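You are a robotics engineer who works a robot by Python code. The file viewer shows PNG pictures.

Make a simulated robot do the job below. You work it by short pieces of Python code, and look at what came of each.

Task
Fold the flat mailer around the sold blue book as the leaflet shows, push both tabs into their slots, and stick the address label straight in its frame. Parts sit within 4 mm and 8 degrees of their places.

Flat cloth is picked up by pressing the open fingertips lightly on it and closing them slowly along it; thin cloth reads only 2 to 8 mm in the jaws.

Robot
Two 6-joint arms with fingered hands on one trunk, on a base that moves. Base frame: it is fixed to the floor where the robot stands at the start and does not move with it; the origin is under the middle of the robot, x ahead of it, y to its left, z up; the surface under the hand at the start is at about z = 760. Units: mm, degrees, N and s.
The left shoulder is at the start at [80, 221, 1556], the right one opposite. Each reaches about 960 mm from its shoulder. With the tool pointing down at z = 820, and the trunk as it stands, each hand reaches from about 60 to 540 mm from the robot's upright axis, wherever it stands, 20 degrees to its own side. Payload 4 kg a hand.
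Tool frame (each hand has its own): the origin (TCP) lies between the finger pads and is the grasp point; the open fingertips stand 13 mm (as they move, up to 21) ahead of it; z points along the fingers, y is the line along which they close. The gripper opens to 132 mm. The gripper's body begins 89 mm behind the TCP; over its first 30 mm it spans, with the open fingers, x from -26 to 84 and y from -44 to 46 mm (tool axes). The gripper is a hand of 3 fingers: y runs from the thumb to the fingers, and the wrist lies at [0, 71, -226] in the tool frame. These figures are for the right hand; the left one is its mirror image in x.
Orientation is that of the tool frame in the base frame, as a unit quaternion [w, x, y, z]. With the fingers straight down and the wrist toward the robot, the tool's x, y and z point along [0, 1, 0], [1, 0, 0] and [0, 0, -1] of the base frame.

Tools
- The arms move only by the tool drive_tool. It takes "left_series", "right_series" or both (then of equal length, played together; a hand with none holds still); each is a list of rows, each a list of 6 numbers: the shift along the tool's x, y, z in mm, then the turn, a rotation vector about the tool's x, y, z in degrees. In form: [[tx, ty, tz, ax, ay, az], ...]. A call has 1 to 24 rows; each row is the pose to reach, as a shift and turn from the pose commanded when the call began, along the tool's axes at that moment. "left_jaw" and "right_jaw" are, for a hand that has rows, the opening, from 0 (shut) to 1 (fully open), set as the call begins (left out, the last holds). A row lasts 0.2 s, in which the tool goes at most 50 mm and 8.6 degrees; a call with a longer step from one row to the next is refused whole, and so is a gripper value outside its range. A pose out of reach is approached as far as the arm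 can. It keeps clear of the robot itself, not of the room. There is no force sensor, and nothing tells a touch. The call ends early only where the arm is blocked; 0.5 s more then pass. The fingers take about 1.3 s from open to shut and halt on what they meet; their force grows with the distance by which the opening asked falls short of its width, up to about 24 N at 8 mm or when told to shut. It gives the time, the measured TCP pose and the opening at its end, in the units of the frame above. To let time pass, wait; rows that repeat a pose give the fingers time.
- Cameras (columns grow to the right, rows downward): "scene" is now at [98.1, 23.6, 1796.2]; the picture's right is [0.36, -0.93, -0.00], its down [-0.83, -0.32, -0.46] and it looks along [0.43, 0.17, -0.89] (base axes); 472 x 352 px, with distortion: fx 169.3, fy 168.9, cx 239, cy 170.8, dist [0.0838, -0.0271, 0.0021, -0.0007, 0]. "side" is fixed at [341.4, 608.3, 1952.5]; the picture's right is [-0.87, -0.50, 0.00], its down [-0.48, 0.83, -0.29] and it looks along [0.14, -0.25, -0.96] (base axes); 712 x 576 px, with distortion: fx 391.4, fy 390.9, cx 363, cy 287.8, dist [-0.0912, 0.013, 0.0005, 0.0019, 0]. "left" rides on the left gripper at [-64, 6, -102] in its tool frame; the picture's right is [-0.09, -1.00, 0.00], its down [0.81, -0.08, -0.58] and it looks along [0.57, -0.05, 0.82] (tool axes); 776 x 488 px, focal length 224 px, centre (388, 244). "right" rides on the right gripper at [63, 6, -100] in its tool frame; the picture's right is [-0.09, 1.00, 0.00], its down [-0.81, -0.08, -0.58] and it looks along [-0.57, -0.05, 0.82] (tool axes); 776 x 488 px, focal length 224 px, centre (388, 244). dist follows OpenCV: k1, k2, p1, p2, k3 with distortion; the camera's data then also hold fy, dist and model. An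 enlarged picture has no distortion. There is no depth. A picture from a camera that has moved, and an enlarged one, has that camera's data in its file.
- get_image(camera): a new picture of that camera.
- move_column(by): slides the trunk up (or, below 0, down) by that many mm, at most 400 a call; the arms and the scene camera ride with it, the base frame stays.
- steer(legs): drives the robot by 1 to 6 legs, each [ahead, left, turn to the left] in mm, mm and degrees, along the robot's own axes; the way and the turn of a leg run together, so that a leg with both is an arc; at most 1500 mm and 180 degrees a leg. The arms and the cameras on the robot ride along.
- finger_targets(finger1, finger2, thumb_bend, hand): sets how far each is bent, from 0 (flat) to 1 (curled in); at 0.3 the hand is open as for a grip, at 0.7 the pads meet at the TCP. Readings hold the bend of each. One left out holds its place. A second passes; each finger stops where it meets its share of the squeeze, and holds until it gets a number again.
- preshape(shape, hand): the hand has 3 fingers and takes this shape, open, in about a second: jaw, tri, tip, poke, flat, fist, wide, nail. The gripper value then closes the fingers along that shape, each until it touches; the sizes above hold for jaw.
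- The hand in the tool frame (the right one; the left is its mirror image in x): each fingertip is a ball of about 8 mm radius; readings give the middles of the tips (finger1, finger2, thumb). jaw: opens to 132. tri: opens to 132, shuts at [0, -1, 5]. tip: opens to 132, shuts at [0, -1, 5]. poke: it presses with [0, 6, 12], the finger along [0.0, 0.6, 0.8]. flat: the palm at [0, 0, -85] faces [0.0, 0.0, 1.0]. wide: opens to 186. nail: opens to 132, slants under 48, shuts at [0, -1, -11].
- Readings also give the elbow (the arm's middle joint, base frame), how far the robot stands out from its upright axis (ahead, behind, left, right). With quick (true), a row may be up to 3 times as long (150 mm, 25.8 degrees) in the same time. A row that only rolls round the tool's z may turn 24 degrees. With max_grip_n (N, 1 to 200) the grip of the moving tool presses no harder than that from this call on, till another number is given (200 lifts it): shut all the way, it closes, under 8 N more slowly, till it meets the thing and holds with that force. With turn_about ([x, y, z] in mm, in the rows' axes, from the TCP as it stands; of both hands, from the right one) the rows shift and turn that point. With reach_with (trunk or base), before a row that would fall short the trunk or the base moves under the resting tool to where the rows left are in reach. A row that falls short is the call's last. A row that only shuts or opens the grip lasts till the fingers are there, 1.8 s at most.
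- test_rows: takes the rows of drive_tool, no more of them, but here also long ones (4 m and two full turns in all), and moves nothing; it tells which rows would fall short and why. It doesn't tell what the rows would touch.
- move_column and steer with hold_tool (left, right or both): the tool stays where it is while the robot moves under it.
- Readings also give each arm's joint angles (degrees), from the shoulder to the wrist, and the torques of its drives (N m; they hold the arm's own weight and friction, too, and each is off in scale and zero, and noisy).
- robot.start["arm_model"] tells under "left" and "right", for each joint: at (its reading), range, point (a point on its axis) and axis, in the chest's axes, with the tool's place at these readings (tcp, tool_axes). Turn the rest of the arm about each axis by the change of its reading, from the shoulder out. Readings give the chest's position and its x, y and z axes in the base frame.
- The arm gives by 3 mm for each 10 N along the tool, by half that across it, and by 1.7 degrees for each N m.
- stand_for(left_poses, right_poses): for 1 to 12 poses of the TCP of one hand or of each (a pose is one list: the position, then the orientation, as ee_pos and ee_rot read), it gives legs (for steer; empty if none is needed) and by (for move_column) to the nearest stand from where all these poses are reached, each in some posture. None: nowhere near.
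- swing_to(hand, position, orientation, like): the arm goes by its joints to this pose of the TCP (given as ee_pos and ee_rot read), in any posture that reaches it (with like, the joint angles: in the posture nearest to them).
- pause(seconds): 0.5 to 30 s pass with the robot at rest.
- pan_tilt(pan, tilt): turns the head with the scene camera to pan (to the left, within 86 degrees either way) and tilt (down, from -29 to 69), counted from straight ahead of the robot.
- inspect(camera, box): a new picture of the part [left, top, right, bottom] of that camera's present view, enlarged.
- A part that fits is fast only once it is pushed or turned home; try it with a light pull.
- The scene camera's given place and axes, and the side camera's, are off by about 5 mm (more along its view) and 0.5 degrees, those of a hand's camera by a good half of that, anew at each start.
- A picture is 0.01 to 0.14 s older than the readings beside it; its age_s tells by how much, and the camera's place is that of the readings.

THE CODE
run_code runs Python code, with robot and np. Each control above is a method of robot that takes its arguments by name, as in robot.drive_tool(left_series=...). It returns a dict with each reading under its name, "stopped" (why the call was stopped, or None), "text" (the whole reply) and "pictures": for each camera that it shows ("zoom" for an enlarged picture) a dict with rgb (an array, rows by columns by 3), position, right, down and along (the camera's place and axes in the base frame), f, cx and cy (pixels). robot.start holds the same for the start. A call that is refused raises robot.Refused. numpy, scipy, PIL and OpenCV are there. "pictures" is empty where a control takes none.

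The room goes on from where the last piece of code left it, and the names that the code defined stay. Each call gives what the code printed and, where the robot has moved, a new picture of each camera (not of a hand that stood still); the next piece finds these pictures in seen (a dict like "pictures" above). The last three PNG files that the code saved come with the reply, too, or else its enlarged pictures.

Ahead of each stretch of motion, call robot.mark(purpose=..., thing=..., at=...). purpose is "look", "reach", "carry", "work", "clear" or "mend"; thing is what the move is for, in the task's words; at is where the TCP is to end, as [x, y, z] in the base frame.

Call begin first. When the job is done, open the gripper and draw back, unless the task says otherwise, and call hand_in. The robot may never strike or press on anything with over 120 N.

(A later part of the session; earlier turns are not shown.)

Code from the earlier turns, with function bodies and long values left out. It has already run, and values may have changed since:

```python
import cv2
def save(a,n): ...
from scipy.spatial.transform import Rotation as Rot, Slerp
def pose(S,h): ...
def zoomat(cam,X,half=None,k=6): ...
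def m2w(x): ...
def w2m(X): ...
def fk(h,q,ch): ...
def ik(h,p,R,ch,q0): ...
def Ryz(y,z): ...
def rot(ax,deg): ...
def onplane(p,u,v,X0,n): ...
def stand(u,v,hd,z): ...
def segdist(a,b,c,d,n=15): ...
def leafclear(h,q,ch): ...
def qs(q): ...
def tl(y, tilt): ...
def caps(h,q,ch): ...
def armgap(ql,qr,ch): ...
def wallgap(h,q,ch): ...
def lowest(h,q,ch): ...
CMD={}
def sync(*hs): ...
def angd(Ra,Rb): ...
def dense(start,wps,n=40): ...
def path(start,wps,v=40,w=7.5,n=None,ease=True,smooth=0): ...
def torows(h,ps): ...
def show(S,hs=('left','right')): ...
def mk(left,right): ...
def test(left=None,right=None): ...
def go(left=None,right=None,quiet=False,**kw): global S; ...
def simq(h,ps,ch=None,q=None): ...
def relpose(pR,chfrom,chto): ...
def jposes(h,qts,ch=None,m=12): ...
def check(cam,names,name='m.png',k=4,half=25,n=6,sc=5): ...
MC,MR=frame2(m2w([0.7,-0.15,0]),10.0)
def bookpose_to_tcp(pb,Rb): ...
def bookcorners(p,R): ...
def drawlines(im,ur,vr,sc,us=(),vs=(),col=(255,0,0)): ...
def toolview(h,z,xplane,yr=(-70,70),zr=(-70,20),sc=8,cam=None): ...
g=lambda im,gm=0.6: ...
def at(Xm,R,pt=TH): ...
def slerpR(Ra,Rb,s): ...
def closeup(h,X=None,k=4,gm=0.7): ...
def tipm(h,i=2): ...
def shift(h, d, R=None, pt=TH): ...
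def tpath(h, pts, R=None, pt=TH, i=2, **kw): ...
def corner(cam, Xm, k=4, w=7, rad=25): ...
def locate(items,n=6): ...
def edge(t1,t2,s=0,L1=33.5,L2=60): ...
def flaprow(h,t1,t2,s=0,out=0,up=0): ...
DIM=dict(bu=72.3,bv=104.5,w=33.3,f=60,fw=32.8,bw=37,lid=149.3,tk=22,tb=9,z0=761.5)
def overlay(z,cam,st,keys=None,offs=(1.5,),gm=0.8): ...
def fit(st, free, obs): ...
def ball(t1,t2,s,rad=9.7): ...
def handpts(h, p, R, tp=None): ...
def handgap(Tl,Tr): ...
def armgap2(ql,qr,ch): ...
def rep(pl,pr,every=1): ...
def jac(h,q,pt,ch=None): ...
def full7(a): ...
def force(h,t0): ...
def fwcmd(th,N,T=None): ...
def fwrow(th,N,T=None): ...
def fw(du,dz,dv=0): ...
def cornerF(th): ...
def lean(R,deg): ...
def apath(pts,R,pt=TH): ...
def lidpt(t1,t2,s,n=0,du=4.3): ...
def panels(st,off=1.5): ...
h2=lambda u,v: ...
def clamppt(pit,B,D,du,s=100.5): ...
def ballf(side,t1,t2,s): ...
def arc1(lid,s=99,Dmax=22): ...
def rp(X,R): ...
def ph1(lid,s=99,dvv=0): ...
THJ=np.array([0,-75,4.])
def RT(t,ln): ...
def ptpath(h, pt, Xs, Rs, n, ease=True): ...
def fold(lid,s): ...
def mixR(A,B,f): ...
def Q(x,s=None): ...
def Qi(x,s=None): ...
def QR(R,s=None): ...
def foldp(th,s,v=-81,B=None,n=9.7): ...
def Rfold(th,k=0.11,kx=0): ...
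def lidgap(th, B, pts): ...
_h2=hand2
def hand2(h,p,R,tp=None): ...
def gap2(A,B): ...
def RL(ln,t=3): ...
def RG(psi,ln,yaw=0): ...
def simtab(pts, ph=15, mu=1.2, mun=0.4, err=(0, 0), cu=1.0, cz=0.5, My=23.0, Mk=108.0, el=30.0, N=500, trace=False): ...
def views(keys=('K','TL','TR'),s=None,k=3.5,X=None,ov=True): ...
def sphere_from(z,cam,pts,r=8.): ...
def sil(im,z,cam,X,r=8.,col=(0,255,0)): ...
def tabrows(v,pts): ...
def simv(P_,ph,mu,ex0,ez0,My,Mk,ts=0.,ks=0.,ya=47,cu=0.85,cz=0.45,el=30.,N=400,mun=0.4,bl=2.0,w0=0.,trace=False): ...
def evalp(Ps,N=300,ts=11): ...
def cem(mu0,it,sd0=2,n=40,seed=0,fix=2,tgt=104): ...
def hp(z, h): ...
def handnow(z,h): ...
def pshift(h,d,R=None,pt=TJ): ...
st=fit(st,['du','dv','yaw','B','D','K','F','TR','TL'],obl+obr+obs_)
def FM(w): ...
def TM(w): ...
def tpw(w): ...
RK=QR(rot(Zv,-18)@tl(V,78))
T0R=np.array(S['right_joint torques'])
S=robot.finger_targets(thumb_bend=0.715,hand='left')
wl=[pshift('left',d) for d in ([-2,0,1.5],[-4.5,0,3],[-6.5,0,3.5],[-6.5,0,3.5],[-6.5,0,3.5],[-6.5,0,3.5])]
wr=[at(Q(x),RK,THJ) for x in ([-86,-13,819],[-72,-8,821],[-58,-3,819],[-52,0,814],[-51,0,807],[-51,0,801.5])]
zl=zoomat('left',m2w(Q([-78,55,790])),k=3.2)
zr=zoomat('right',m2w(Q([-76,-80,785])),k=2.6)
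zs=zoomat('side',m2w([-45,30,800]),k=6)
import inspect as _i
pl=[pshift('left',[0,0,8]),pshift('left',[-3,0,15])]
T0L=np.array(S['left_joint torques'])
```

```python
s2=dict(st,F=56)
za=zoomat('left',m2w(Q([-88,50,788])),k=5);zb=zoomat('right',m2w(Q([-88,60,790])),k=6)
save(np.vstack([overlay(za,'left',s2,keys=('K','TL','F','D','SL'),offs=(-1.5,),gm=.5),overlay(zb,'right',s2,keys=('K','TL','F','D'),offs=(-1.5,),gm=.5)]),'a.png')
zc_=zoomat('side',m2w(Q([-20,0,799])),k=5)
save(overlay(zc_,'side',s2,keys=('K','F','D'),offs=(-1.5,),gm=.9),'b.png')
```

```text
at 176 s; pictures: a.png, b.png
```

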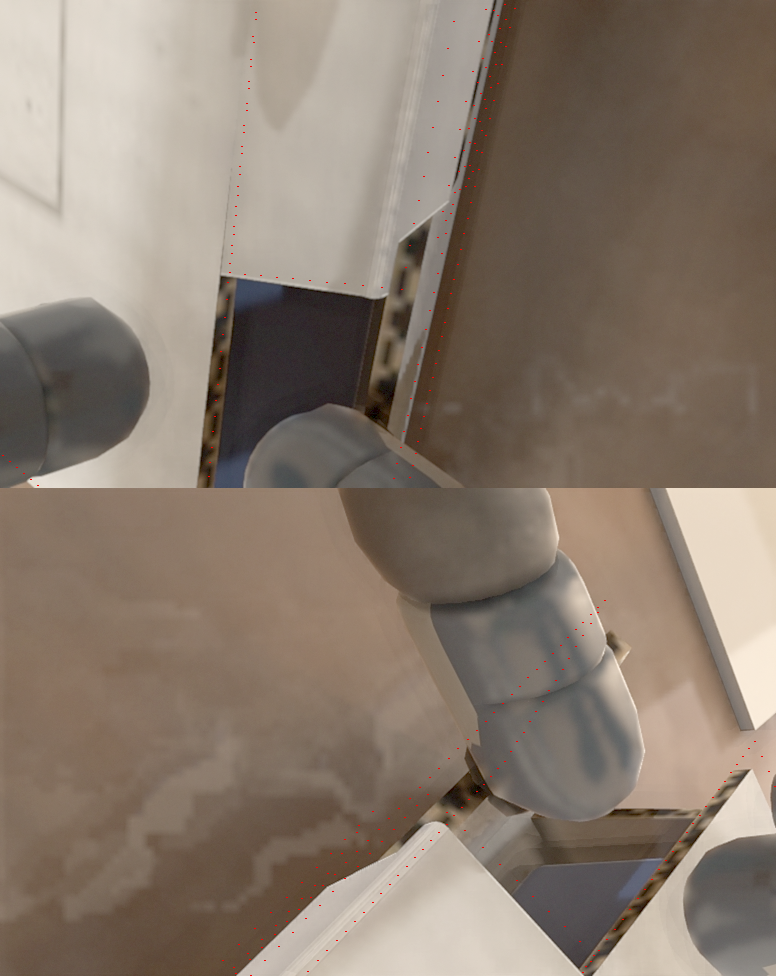

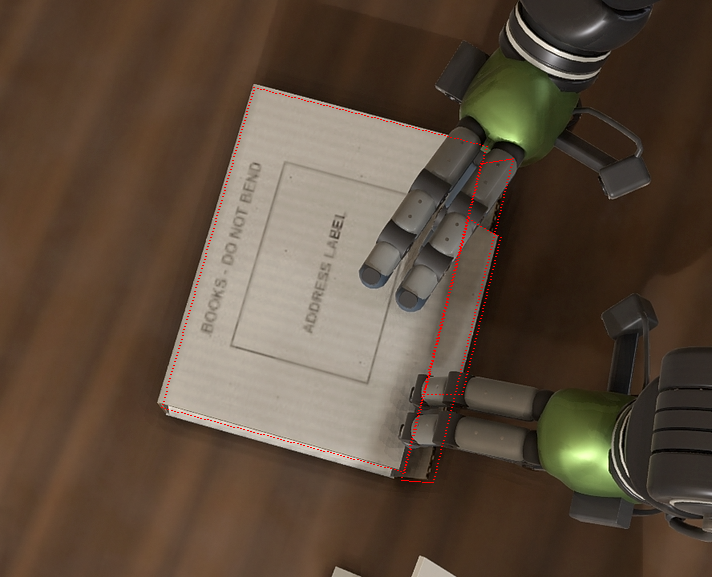

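```python
RL2=RG(90,42);w=24
p,R=CMD['left'];pt0=np.array([-0.2,-10.6,6.0])
print(Qi(w2m(p+R@pt0)))
def lp(X,w=24,R=RL2): return at(Q(X),R,TM(w))
for X in ([-112,73,783],[-74,73,783],[-74,73,776]):
    P_=lp(X);print([np.round(Qi(w2m(P_[0]+P_[1]@t)),1) for t in tpw(24)],'lowest',)
Lf=lp([-80,73,780])
for v in (-15,-5,5,15,25):
    print(v,[round(gap2(hand2('left',*Lf,tpw(20)),hand2('right',*at(Q([u,v,z]),RK,THJ)))) for u,z in [(-53,808),(-93.5,815),(-93.5,805.6),(-95,798),(-93,792),(-90,787),(-86.8,782)]])
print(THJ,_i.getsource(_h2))
```

```text
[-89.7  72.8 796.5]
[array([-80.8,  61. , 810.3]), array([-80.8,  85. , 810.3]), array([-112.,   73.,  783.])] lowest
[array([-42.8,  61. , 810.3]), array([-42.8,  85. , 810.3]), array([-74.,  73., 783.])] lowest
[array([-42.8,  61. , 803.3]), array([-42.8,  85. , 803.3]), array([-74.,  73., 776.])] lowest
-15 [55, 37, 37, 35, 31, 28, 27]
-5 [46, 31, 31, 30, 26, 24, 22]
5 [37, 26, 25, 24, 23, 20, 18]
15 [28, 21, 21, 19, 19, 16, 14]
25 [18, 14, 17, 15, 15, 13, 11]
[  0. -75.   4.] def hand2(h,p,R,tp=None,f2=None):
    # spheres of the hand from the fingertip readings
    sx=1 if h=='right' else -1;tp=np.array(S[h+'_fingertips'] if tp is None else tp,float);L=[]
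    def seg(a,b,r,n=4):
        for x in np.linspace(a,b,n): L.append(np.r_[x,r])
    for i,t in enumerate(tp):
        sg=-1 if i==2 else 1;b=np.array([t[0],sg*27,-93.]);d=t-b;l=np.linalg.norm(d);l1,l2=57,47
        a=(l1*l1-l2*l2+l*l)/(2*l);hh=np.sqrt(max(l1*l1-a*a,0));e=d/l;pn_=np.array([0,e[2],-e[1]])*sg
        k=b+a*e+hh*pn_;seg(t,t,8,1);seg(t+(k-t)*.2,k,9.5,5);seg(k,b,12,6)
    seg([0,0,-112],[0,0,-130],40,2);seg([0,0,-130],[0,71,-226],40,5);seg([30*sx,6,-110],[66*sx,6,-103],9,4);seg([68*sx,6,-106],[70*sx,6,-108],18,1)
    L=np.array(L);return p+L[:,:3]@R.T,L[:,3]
at 176 s; pictures: none, as the robot has not moved
```

```python
Rm=mixR(CMD['left'][1],RL2,0.6)
robot.mark(purpose='reach',thing='front wall of the mailer',at=list(map(float,lp([-102,73,783])[0])))
pl=ptpath('left',pt0,[Q([-90,73,805]),Q([-104,73,805])],[CMD['left'][1],Rm],3,ease=False)
pl=[at(Q([-90,73,804]),CMD['left'][1],pt0),at(Q([-106,73,805]),Rm,pt0)]
go(left=pl,quiet=True)
print([Qi(tipm('left',i)) for i in range(3)],S['left_bend'])
robot.mark(purpose='work',thing='front wall of the mailer',at=list(map(float,lp([-71,73,784])[0])))
pl=[lp([-107,73,793]),lp([-106,73,785]),lp([-102,73,783.5]),lp([-95,73,783.5]),lp([-88,73,784]),lp([-82,73,784]),lp([-76,73,784]),lp([-71,73,784])]
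pr0=CMD['right'];pr=[pshift('right',[0,0,-d]) for d in (2,4,5,5,5,5,5,5)]
go(left=pl,right=pr,left_jaw=24/186)
print([Qi(tipm('left',i)) for i in range(3)],Qi(tipm('right')),S['left_bend'])
s2=dict(st,F=90)
zz=views(keys=('K','TL','TR','F','D','SL','SR'),s=s2,k=2.5,X=m2w(Q([-80,30,790])))
```

```text
[array([-73. ,  61.6, 817.1]), array([-71.7,  85.1, 817.8]), array([-88.7,  73. , 799.8])] [0.65, 0.64, 0.71]
left m [-92.9  97.3 797.7] err [10.3  0.8 -3.6] ang 5.3 w 28.9 q [7, -43, 117, 0, -67, -3] tips [[-11.9, 16.8, 3.9], [11.6, 16.0, 3.9], [0.7, -23.6, 2.9]]
right m [-89.5  36.4 882.3] err [-1.8  0.7 11.6] ang 0.6 w 131.3 q [-51, -18, 103, 20, -51, -33] tips [[11.8, 73.8, 4.6], [-12.3, 73.8, 4.6], [1.1, -72.8, 5.2]]
t 178.8 stopped None chest [159.2, 146.8, 1431.7] base [163.6, 149.7, 9.8]
[array([-33.5,  61. , 807.4]), array([-33.9,  84.5, 806.8]), array([-61.6,  73.8, 778.4])] [-52.6   3.1 809.9] [0.65, 0.65, 0.6]
at 179 s; pictures: scene, left, side, a.png
```

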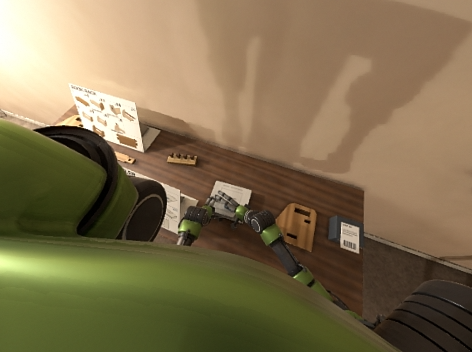

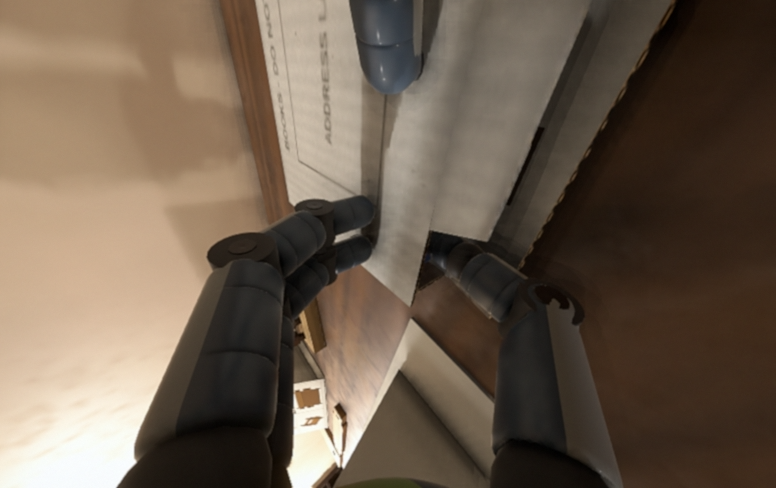

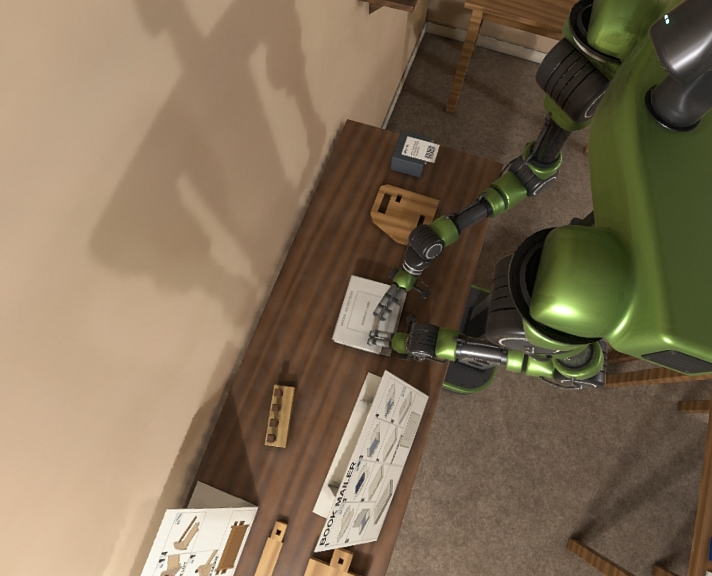

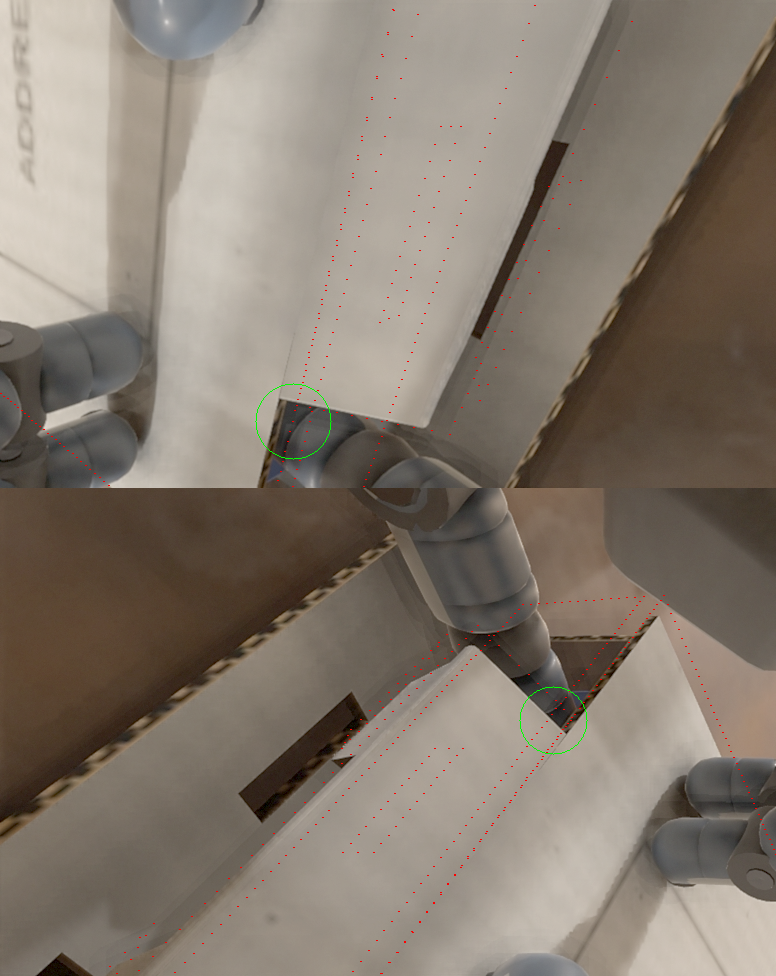

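```python
print(S['text'][:1500])
for j in robot.start['arm_model']['left'] if isinstance(robot.start['arm_model']['left'],list) else [robot.start['arm_model']['left']]:
    print(j)
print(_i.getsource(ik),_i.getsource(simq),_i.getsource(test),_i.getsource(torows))
for X in ([-106,73,805],[-107,73,793],[-102,73,783.5],[-88,73,784],[-71,73,784]):
    print(X,[(qs(q),round(e,1)) for q,e in simq('left',[lp(X)])])
```

```text
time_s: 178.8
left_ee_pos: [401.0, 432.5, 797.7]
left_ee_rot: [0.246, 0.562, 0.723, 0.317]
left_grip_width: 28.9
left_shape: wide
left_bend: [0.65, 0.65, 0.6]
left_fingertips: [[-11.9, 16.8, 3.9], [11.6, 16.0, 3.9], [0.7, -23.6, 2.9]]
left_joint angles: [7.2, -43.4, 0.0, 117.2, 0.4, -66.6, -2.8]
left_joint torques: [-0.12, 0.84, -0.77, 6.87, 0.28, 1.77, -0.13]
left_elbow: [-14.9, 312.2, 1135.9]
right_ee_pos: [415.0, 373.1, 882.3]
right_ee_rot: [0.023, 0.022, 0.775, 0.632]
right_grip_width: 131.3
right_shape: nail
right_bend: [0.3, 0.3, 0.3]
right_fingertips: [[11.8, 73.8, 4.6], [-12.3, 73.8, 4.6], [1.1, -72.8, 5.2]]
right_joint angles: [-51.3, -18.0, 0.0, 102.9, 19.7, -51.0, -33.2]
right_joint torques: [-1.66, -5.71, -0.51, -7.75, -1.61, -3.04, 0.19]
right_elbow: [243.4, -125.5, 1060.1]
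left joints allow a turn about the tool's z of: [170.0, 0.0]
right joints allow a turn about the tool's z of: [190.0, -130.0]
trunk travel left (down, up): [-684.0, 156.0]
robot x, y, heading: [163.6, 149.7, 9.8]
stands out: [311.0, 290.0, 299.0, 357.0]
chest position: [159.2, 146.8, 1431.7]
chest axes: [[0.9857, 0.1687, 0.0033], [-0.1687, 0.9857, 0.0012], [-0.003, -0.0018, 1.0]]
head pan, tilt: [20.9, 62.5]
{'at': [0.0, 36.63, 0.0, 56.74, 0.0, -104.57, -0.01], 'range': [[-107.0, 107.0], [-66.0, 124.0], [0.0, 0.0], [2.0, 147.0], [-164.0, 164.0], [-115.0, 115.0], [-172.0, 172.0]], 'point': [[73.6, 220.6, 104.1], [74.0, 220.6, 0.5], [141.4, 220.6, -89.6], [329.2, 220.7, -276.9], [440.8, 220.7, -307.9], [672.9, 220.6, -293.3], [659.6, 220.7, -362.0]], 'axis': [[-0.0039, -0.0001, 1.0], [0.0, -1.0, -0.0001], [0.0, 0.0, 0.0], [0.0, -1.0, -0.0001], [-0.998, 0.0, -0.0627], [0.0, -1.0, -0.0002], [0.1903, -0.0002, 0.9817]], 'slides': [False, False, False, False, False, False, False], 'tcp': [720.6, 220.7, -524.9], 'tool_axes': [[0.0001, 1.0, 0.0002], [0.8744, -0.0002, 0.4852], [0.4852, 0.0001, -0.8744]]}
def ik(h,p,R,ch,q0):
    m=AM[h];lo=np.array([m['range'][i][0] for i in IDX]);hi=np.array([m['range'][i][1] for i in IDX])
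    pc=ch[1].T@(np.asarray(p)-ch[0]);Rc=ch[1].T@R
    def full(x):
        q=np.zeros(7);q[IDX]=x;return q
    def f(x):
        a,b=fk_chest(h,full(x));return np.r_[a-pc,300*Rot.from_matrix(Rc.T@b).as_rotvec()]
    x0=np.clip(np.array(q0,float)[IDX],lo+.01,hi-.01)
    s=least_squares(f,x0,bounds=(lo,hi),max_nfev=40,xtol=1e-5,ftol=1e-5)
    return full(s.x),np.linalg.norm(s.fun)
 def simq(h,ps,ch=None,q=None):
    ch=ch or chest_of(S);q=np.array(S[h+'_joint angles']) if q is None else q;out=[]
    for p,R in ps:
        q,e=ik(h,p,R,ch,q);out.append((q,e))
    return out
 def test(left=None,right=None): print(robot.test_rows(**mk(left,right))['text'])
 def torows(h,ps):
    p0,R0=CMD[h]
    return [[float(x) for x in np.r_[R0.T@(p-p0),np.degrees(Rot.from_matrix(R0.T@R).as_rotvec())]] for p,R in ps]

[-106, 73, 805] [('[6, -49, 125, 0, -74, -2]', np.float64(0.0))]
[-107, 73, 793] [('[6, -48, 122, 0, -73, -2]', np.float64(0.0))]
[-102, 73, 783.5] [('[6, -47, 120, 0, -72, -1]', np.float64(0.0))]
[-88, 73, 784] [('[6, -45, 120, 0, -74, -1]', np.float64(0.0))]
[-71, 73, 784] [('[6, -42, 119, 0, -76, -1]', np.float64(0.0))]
at 179 s; pictures: none, as the robot has not moved
```

```python
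A0=at(Q([-106,73,805]),Rm,pt0);B0=at(Q([-88.2,73,799.8]),RG(90,51),pt0)
p,R=CMD['left'];dp=A0[1].T@(p-A0[0]);dR=A0[1].T@R
CMD['left']=(B0[0]+B0[1]@dp,B0[1]@dR)
show(S)
print('thumb cmd',Qi(w2m(CMD['left'][0]+CMD['left'][1]@TM(24))))
print('T0L',T0L)
for X in ([-85,73,782],[-100,73,783],[-112,73,783],[-112,73,770]):
    print(X);test(left=[lp(X)])
print(robot.test_rows(left_series=[[0,0,0,0,0,0]]))
```

```text
left m [-92.9  97.3 797.7] err [-7.6 -0.6 -3. ] ang 0.3 w 28.9 q [7, -43, 117, 0, -67, -3] tips [[-11.9, 16.8, 3.9], [11.6, 16.0, 3.9], [0.7, -23.6, 2.9]]
right m [-89.5  36.4 882.3] err [-1.8  0.7 11.6] ang 0.6 w 131.3 q [-51, -18, 103, 20, -51, -33] tips [[11.8, 73.8, 4.6], [-12.3, 73.8, 4.6], [1.1, -72.8, 5.2]]
t 178.8 stopped None chest [159.2, 146.8, 1431.7] base [163.6, 149.7, 9.8]
thumb cmd [-51.4  73.  782.2]
T0L [-1.2 -6.3 -0.8  3.4  0.4  0.1 -0.3]
[-85, 73, 782]
every row is in reach
left fingertips at the last pose, as now bent (base frame): [[395.0, 419.0, 801.0], [388.0, 442.0, 801.0], [361.0, 422.0, 775.0]]
[-100, 73, 783]
every row is in reach
left fingertips at the last pose, as now bent (base frame): [[380.0, 415.0, 802.0], [373.0, 438.0, 802.0], [347.0, 419.0, 776.0]]
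[-112, 73, 783]
every row is in reach
left fingertips at the last pose, as now bent (base frame): [[368.0, 412.0, 802.0], [362.0, 435.0, 802.0], [335.0, 416.0, 776.0]]
[-112, 73, 770]
every row is in reach
left fingertips at the last pose, as now bent (base frame): [[368.0, 412.0, 789.0], [362.0, 435.0, 789.0], [335.0, 416.0, 763.0]]
{'stopped': None, 'text': 'every row is in reach\nleft fingertips at the last pose, as now bent (base frame): [[425.0, 426.0, 804.0], [418.0, 450.0, 803.0], [394.0, 431.0, 774.0]]', 'every row is in reach': '', 'left fingertips at the last pose, as now bent (base frame)': [[425.0, 426.0, 804.0], [418.0, 450.0, 803.0], [394.0, 431.0, 774.0]], 'pictures': {}}
at 179 s; pictures: scene, side
```

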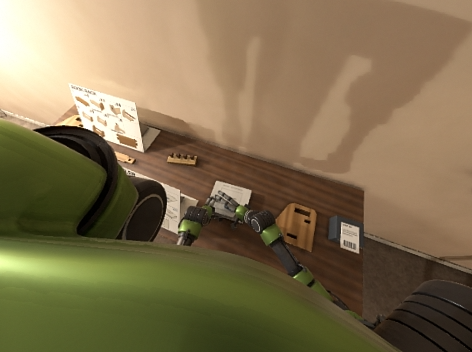

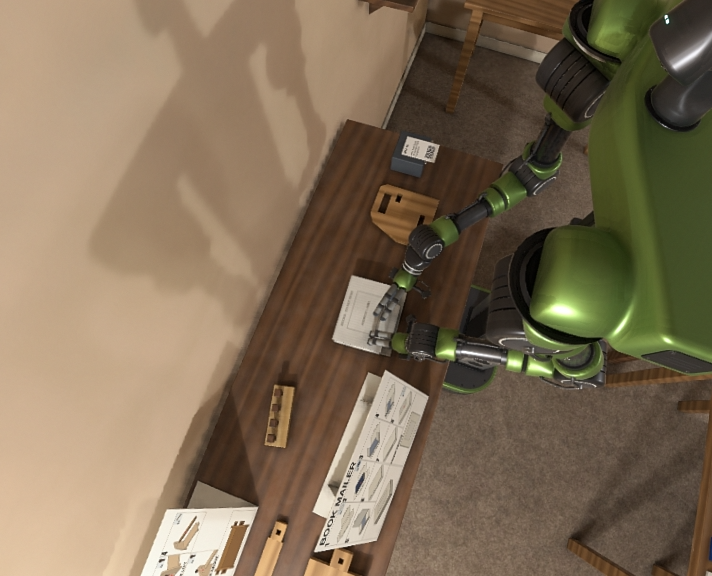

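```python
s2=dict(st,F=15)
za=zoomat('left',m2w(Q([-85,45,785])),k=3.2);zb=zoomat('right',m2w(Q([-85,55,788])),k=4.2);zc_=zoomat('side',m2w(Q([-20,0,799])),k=6)
save(overlay(za,'left',s2,keys=('K','TL','F','D','SL'),offs=(-1.5,),gm=.5),'a.png')
save(overlay(zb,'right',s2,keys=('K','TL','F','D','SL'),offs=(-1.5,),gm=.5),'b.png')
save(overlay(zc_,'side',s2,keys=('K','F','D'),offs=(-1.5,),gm=.9),'c.png')
```

```text
at 179 s; pictures: a.png, b.png, c.png
```

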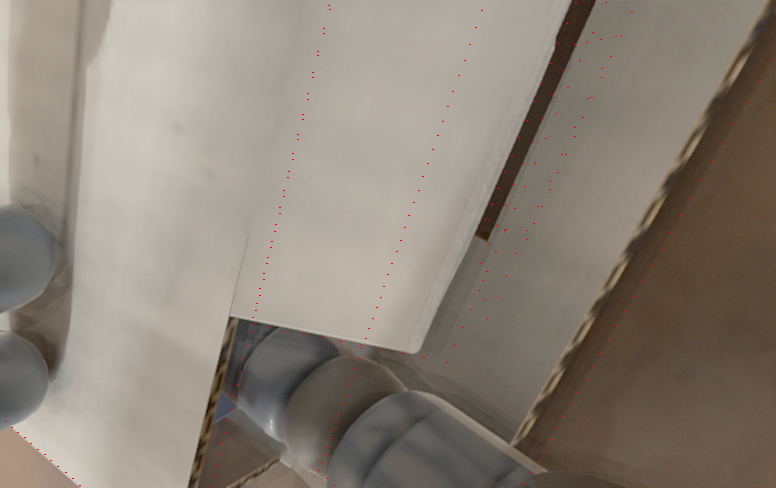

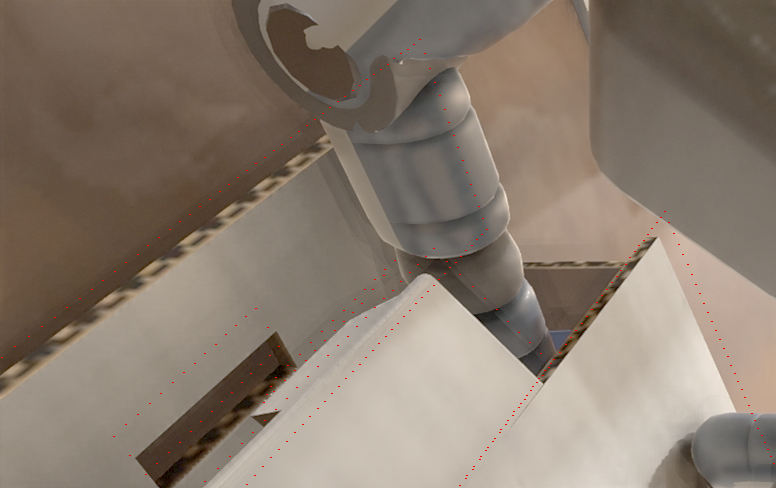

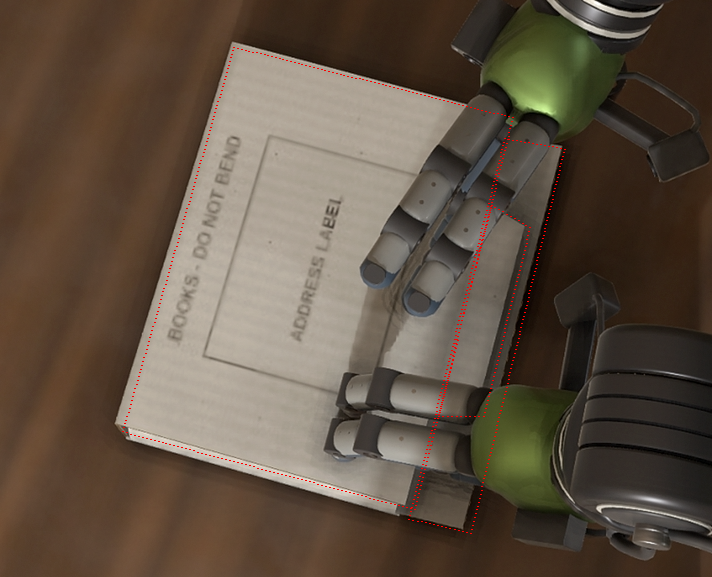

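```python
def truecmd(h,n=24,amp=40,seed=0):
    rs=np.random.RandomState(seed);tp=np.array(S[h+'_fingertips']);A=[];B=[]
    for i in range(n):
        d=rs.uniform(-amp,amp,3);rv=rs.uniform(-3,3,3)
        r=robot.test_rows(**{h+'_series':[[float(x) for x in np.r_[d,rv]]]})
        k=[k for k in r if k.startswith(h+' fingertips')]
        if not k or 'every row is in reach' not in r: continue
        A+=list(d+tp@Rot.from_rotvec(np.radians(rv)).as_matrix().T);B+=r[k[0]]
    A=np.array(A);B=np.array(B);a,b=A.mean(0),B.mean(0)
    R=Rot.align_vectors(B-b,A-a)[0].as_matrix();p=b-R@a
    return (p,R),len(A)//3,np.abs(A@R.T+p-B).max()
for h in ('left','right'):
    c,n,e=truecmd(h);print(h,n,round(e,2),'vs my CMD',(c[0]-CMD[h][0])@MR,angd(c[1],CMD[h][1]),'meas-cmd',(pose(S,h)[0]-c[0])@MR,angd(c[1],pose(S,h)[1]))
```

```text
left 14 1.1 vs my CMD [-0.8  0.1 -6.6] 0.34082233446929194 meas-cmd [-6.8 -0.7  3.7] 0.581145488446398
right 24 0.95 vs my CMD [0.4 0.8 0.4] 0.4894643479820205 meas-cmd [-2.2 -0.  11.3] 0.5884899420749792
at 179 s; pictures: scene, side
```

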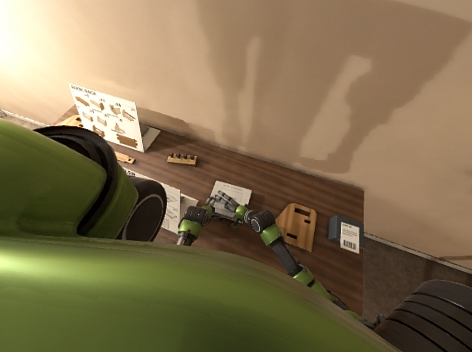

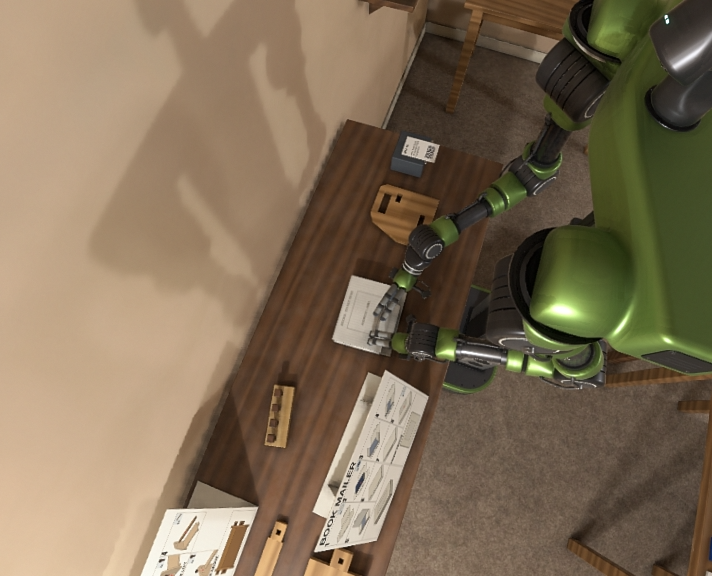

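```python
CMD['left']=truecmd('left',n=60,amp=25)[0]
show(S,['left'])
for X in ([-112,73,783],[-112,73,790],[-112,73,800],[-106,73,805],[-90,73,804],[-70,73,810],[-120,73,775]):
    print(X,end=' ');test(left=[lp(X)])
_go0=go
def go(left=None,right=None,quiet=False,force_=False,**kw):
    global S
    if not force_:
        r=robot.test_rows(**mk(left,right))
        if 'every row is in reach' not in r['text'] or 'short' in r['text']:
            print('NOT MOVED:',r['text'][:900]);raise RuntimeError('rows out of reach')
    prev=set(S.keys())
    _go0(left,right,quiet=quiet,**kw)
    extra=[k for k in S if k not in STD]
    if extra:
        print('EXTRA',{k:S[k] for k in extra})
    return S
STD=set(S.keys());print(STD)
```

```text
left m [-92.9  97.3 797.7] err [-6.8 -0.6  3.7] ang 0.9 w 28.9 q [7, -43, 117, 0, -67, -3] tips [[-11.9, 16.8, 3.9], [11.6, 16.0, 3.9], [0.7, -23.6, 2.9]]
t 178.8 stopped None chest [159.2, 146.8, 1431.7] base [163.6, 149.7, 9.8]
[-112, 73, 783] every row is in reach
left fingertips at the last pose, as now bent (base frame): [[369.0, 412.0, 809.0], [362.0, 435.0, 808.0], [336.0, 416.0, 782.0]]
[-112, 73, 790] every row is in reach
left fingertips at the last pose, as now bent (base frame): [[369.0, 412.0, 816.0], [363.0, 435.0, 815.0], [336.0, 416.0, 789.0]]
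[-112, 73, 800] every row is in reach
left fingertips at the last pose, as now bent (base frame): [[369.0, 412.0, 826.0], [362.0, 435.0, 825.0], [336.0, 416.0, 799.0]]
[-106, 73, 805] every row is in reach
left fingertips at the last pose, as now bent (base frame): [[375.0, 413.0, 831.0], [368.0, 437.0, 830.0], [342.0, 418.0, 804.0]]
[-90, 73, 804] every row is in reach
left fingertips at the last pose, as now bent (base frame): [[390.0, 417.0, 830.0], [384.0, 441.0, 829.0], [357.0, 422.0, 803.0]]
[-70, 73, 810] every row is in reach
left fingertips at the last pose, as now bent (base frame): [[410.0, 422.0, 836.0], [403.0, 445.0, 835.0], [377.0, 426.0, 809.0]]
[-120, 73, 775] every row is in reach
left fingertips at the last pose, as now bent (base frame): [[361.0, 410.0, 801.0], [355.0, 433.0, 800.0], [328.0, 415.0, 774.0]]
{'head pan, tilt', 'stands out', 'right_ee_pos', 'trunk travel left (down, up)', 'right_elbow', 'left_joint angles', 'right_ee_rot', 'left_fingertips', 'left_joint torques', 'left_shape', 'chest axes', 'right_grip_width', 'right_joint angles', 'text', 'time_s', "right joints allow a turn about the tool's z of", 'left_ee_pos', 'robot x, y, heading', 'pictures', 'chest position', 'right_fingertips', 'stopped', "left joints allow a turn about the tool's z of", 'right_bend', 'left_elbow', 'left_bend', 'left_grip_width', 'right_shape', 'left_ee_rot', 'right_joint torques'}
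at 179 s; pictures: scene, side
```

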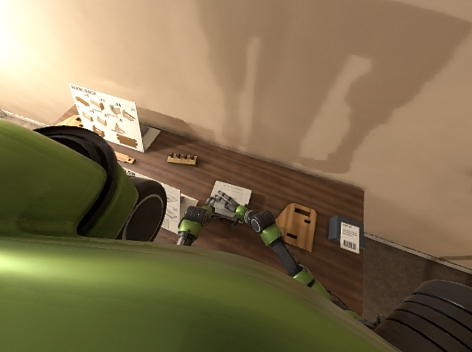

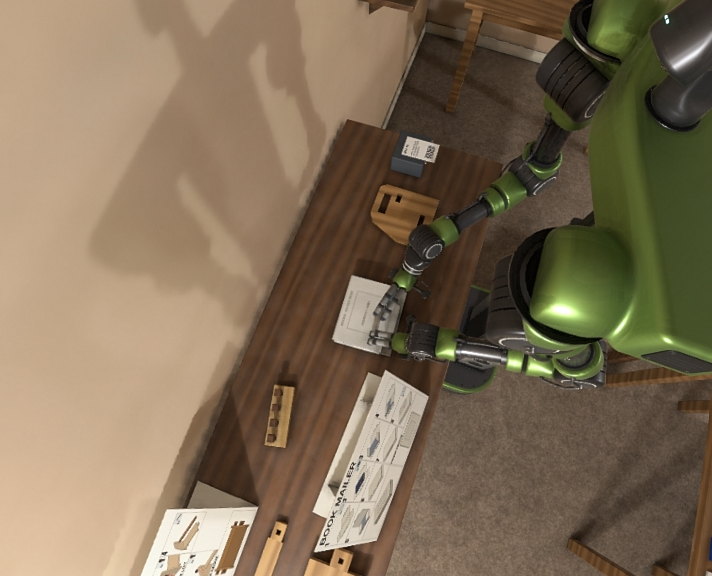

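```python
for ln in (51,47,44):
  for X in ([-90,73,804],[-106,73,805]):
    print(ln,X,robot.test_rows(**mk([at(Q(X),RG(90,ln),pt0)],None))['text'][:400])
# corners
def show_pts(z,pts,name,half=22,sc=8,gm=.5):
    ts=[]
    for (u,v) in pts:
        im=g(z['rgb'],gm);x0,y0=int(u)-half,int(v)-half
        c=cv2.copyMakeBorder(im,half,half,half,half,cv2.BORDER_CONSTANT)[y0+half:y0+3*half,x0+half:x0+3*half]
        c=cv2.resize(c,None,fx=sc,fy=sc,interpolation=cv2.INTER_CUBIC)
        cv2.drawMarker(c,(int((u-x0+.5)*sc),int((v-y0+.5)*sc)),(255,0,0),cv2.MARKER_CROSS,14,1);ts.append(c)
    return np.hstack(ts)
a=show_pts(za,[(230,317),(419,352),(487,240),(473,233)],'')
b=show_pts(zb,[(544,383),(657,237),(426,272),(252,414)],'')
c=show_pts(zb,[(351,319),(275,331),(135,458),(277,411)],'')
save(np.vstack([a,b,c]),'a.png')
```

```text
51 [-90, 73, 804] every row is in reach
left fingertips at the last pose, as now bent (base frame): [[378.0, 415.0, 827.0], [372.0, 438.0, 826.0], [349.0, 420.0, 796.0]]
51 [-106, 73, 805] left hand would fall short: row 1 (row 1: the arm would meet the robot's body; short by 11.0 mm and 1.0 degrees; no clear posture reaches the last pose from here; it does with the base 0.0 mm ahead and 100.0 to the left; it does with the tool turned by [-4.0, 15.0, 0.0] degrees about the base axes; with reach_with the robot looks for a place from which the rows are in reach)
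left fingertips at the
47 [-90, 73, 804] every row is in reach
left fingertips at the last pose, as now bent (base frame): [[380.0, 415.0, 826.0], [373.0, 438.0, 825.0], [349.0, 420.0, 797.0]]
47 [-106, 73, 805] every row is in reach
left fingertips at the last pose, as now bent (base frame): [[364.0, 411.0, 827.0], [358.0, 434.0, 826.0], [333.0, 416.0, 797.0]]
44 [-90, 73, 804] every row is in reach
left fingertips at the last pose, as now bent (base frame): [[381.0, 415.0, 825.0], [374.0, 438.0, 824.0], [349.0, 420.0, 797.0]]
44 [-106, 73, 805] every row is in reach
left fingertips at the last pose, as now bent (base frame): [[365.0, 411.0, 826.0], [359.0, 434.0, 825.0], [333.0, 416.0, 798.0]]
at 179 s; pictures: scene, side, a.png
```

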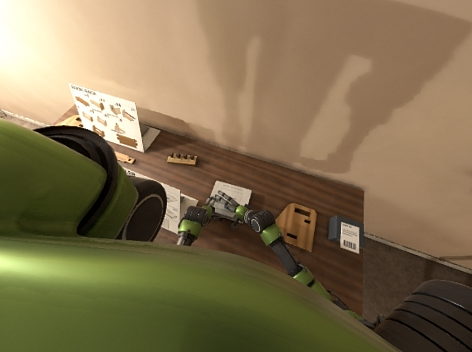

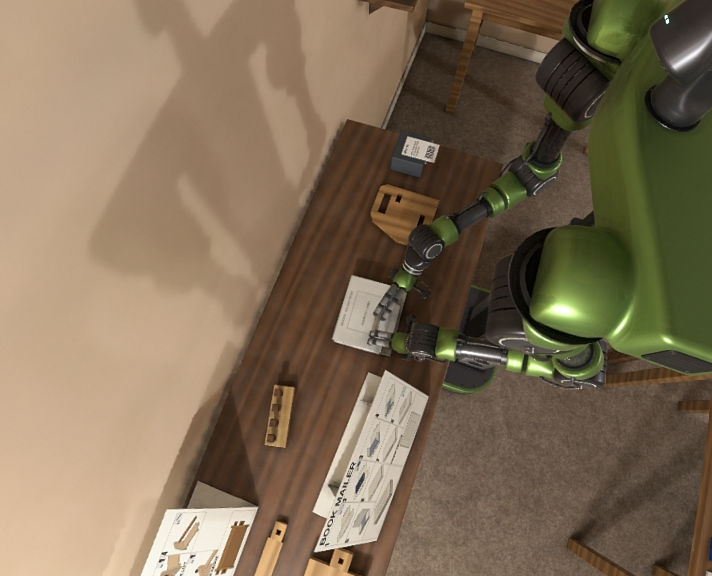

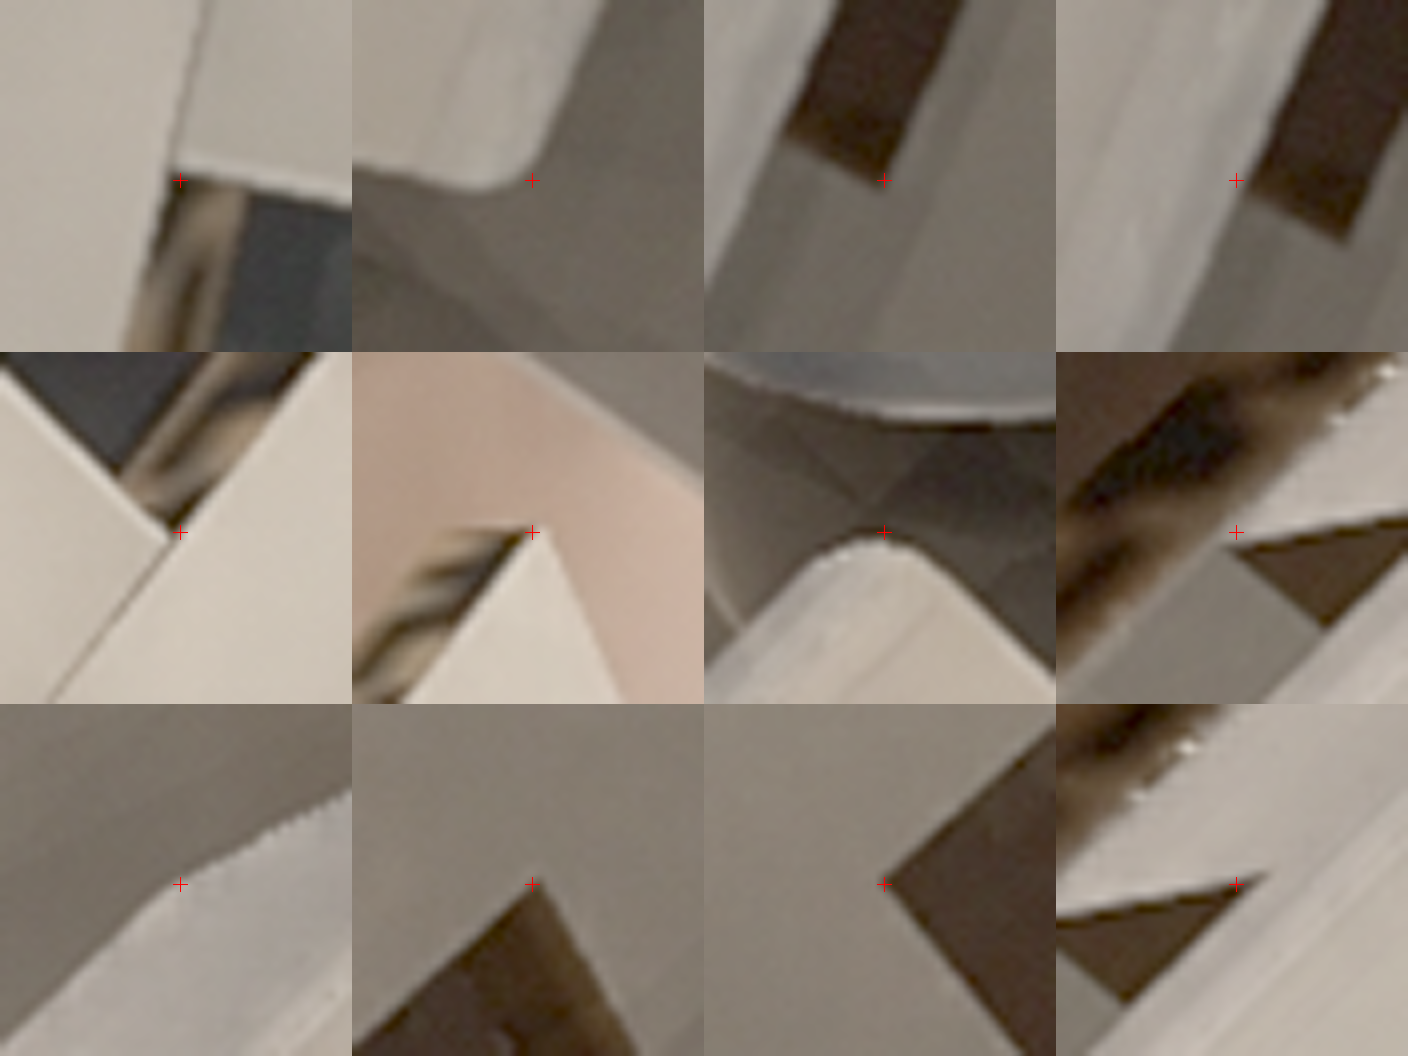

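```python
obs=[(za,'left','K',3,-1.5,229,316.5),(za,'left','SL',2,1.5,487,241),
(zb,'right','K',3,-1.5,542.5,384.5),(zb,'right','D',2,-1.5,659,236.5),(zb,'right','TL',1,-1.5,250.5,416),(zb,'right','TL',2,-1.5,350,319.5),(zb,'right','SL',2,1.5,275.5,330),(zb,'right','SL',1,1.5,134.5,458),
(zc_,'side','D',0,-1.5,233,42.5),(zc_,'side','D',3,-1.5,115,424),(zc_,'side','F',2,1.5,464,529),(zc_,'side','F',1,1.5,562,147)]
s3=fit(dict(st,F=15),['du','dv','yaw','B','D','F','K'],obs)
s3['TR']=s3['TL']
P_=panels(dict(s3,du=0,dv=0,yaw=0),0);print({k:np.round(P_[k][[0,1]][:,[0,2]],1).tolist() for k in ('K','TL','F','D')})
save(np.vstack([overlay(za,'left',s3,keys=('K','TL','F','D','SL'),offs=(-1.5,1.5),gm=.5),overlay(zb,'right',s3,keys=('K','TL','F','D','SL'),offs=(-1.5,1.5),gm=.5)]),'a.png')
```

```text
{'du': -37.2, 'dv': 27.0, 'yaw': 3.8, 'B': 84.9, 'D': 96.3, 'F': 11.1, 'K': 4.7} res mm [ 2.2 -1.6  1.3 -1.4  0.2 -0.5 -0.1 -0.7  1.1  0.6  1.1  0.7  0.7 -0.2  0.8 -0.5  0.1 -0.4  0.6  0.2 -0.6  0.8  0.1  0.3]
{'K': [[-73.7, 795.4], [-95.5, 793.1]], 'TL': [[-95.5, 793.1], [-90.8, 785.5]], 'F': [[-72.3, 761.5], [-104.5, 767.8]], 'D': [[75.6, 798.4], [-73.7, 795.4]]}
at 179 s; pictures: a.png
```

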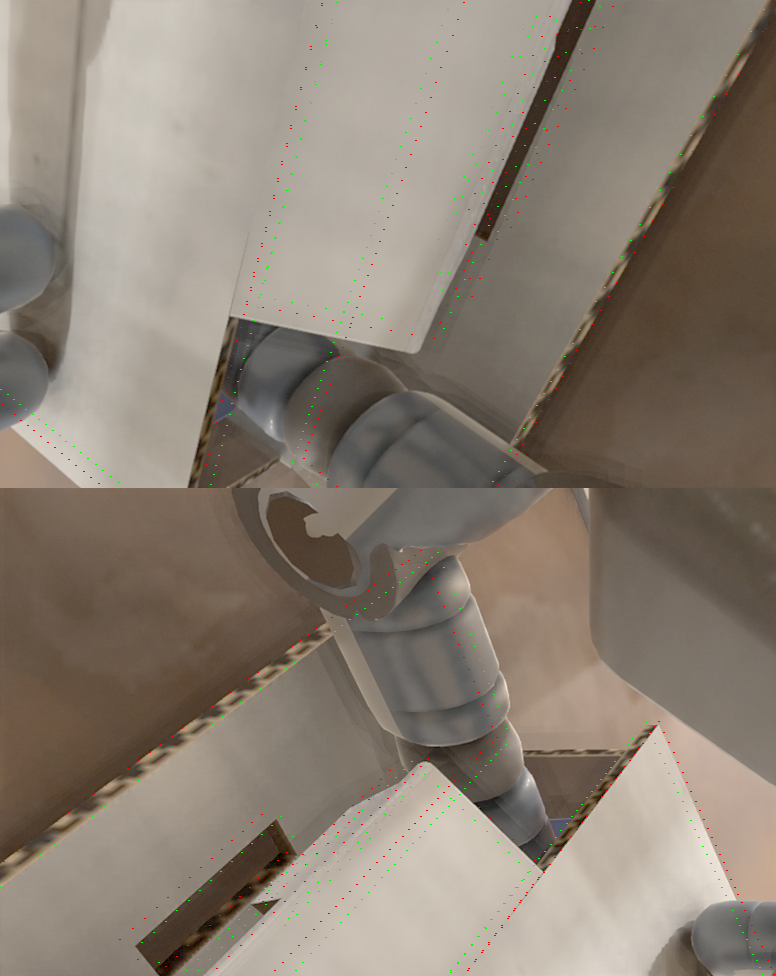

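```python
st=dict(st,du=-37.4,dv=27.2,yaw=3.9,F=11)
RL2=RG(90,42)
print([Qi(tipm('left',i)) for i in range(3)],Qi(w2m(CMD['left'][0]+CMD['left'][1]@TM(24))))
R0=CMD['left'][1]
def lp(X,w=24,R=None): return at(Q(X),RL2 if R is None else R,TM(w))
pl=[lp([-63,74,780],R=R0),lp([-72,74,783],R=mixR(R0,RL2,.25)),lp([-88,74,787],R=mixR(R0,RL2,.6)),lp([-106,74,790]),lp([-118,74,788])]
robot.mark(purpose='mend',thing='front wall of the mailer',at=list(map(float,pl[-1][0])))
go(left=pl)
print([Qi(tipm('left',i)) for i in range(3)],Qi(tipm('right')),S['left_bend'])
T0L=np.array(S['left_joint torques'])
s2=dict(st,F=35)
zz=views(keys=('K','TL','TR','F','D','SL','SR'),s=s2,k=2.5,X=m2w(Q([-90,40,785])))
```

```text
[array([-36.3,  61.9, 807.4]), array([-37. ,  85.4, 806.8]), array([-64.5,  74.4, 778.4])] [-55.   73.6 775.5]
left m [-147.2   95.5  804.9] err [ 0.   1.6 -0.4] ang 0.6 w 24.3 q [10, -50, 122, 0, -70, -6] tips [[-11.9, 19.7, 5.1], [12.3, 19.7, 5.5], [-0.1, -21.3, 3.8]]
t 181.2 stopped None chest [161.7, 146.4, 1431.5] base [163.7, 149.7, 9.8]
[array([-86.9,  63.5, 814.2]), array([-86.5,  87.7, 814.1]), array([-118.1,   75.8,  787.8])] [-53.1   4.6 809. ] [0.63, 0.63, 0.62]
at 181 s; pictures: scene, left, side, a.png
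```

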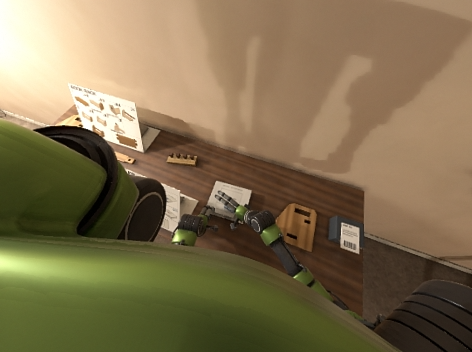

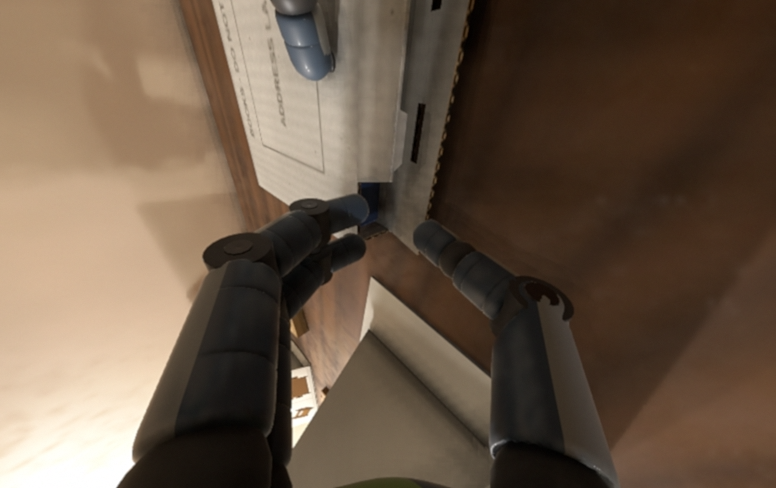

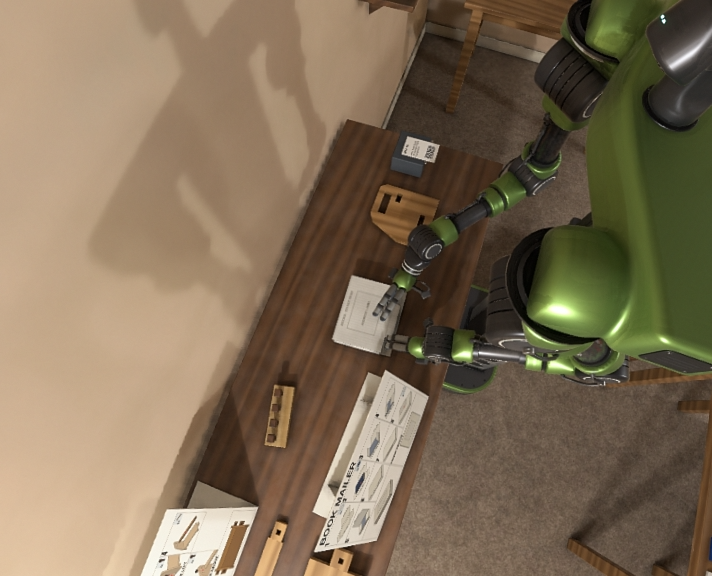

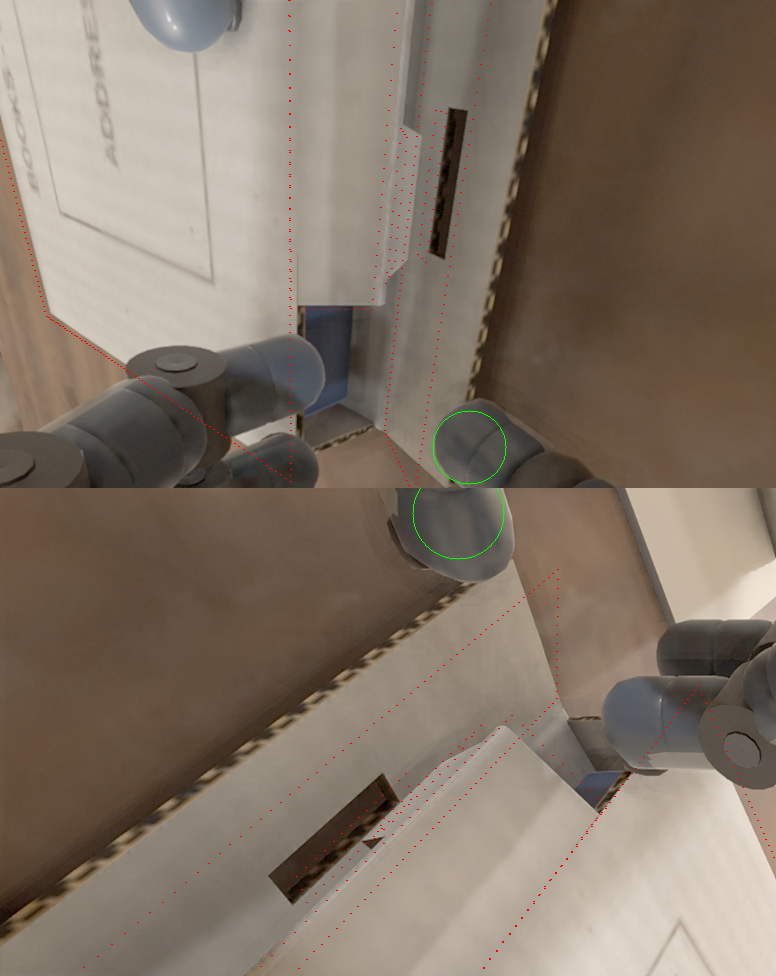

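```python
za=zoomat('left',m2w(Q([-88,38,782])),k=4);zb=zoomat('right',m2w(Q([-90,50,785])),k=3.6);zc_=zoomat('side',m2w(Q([-20,0,799])),k=6)
s2=dict(st,F=12)
save(overlay(za,'left',s2,keys=('K','TL','F','D','SL'),offs=(-1.5,1.5),gm=.5),'a.png')
save(overlay(zb,'right',s2,keys=('K','TL','F','D','SL'),offs=(-1.5,1.5),gm=.5),'b.png')
save(overlay(zc_,'side',s2,keys=('K','F','D'),offs=(-1.5,),gm=.9),'c.png')
```

```text
at 181 s; pictures: a.png, b.png, c.png
```

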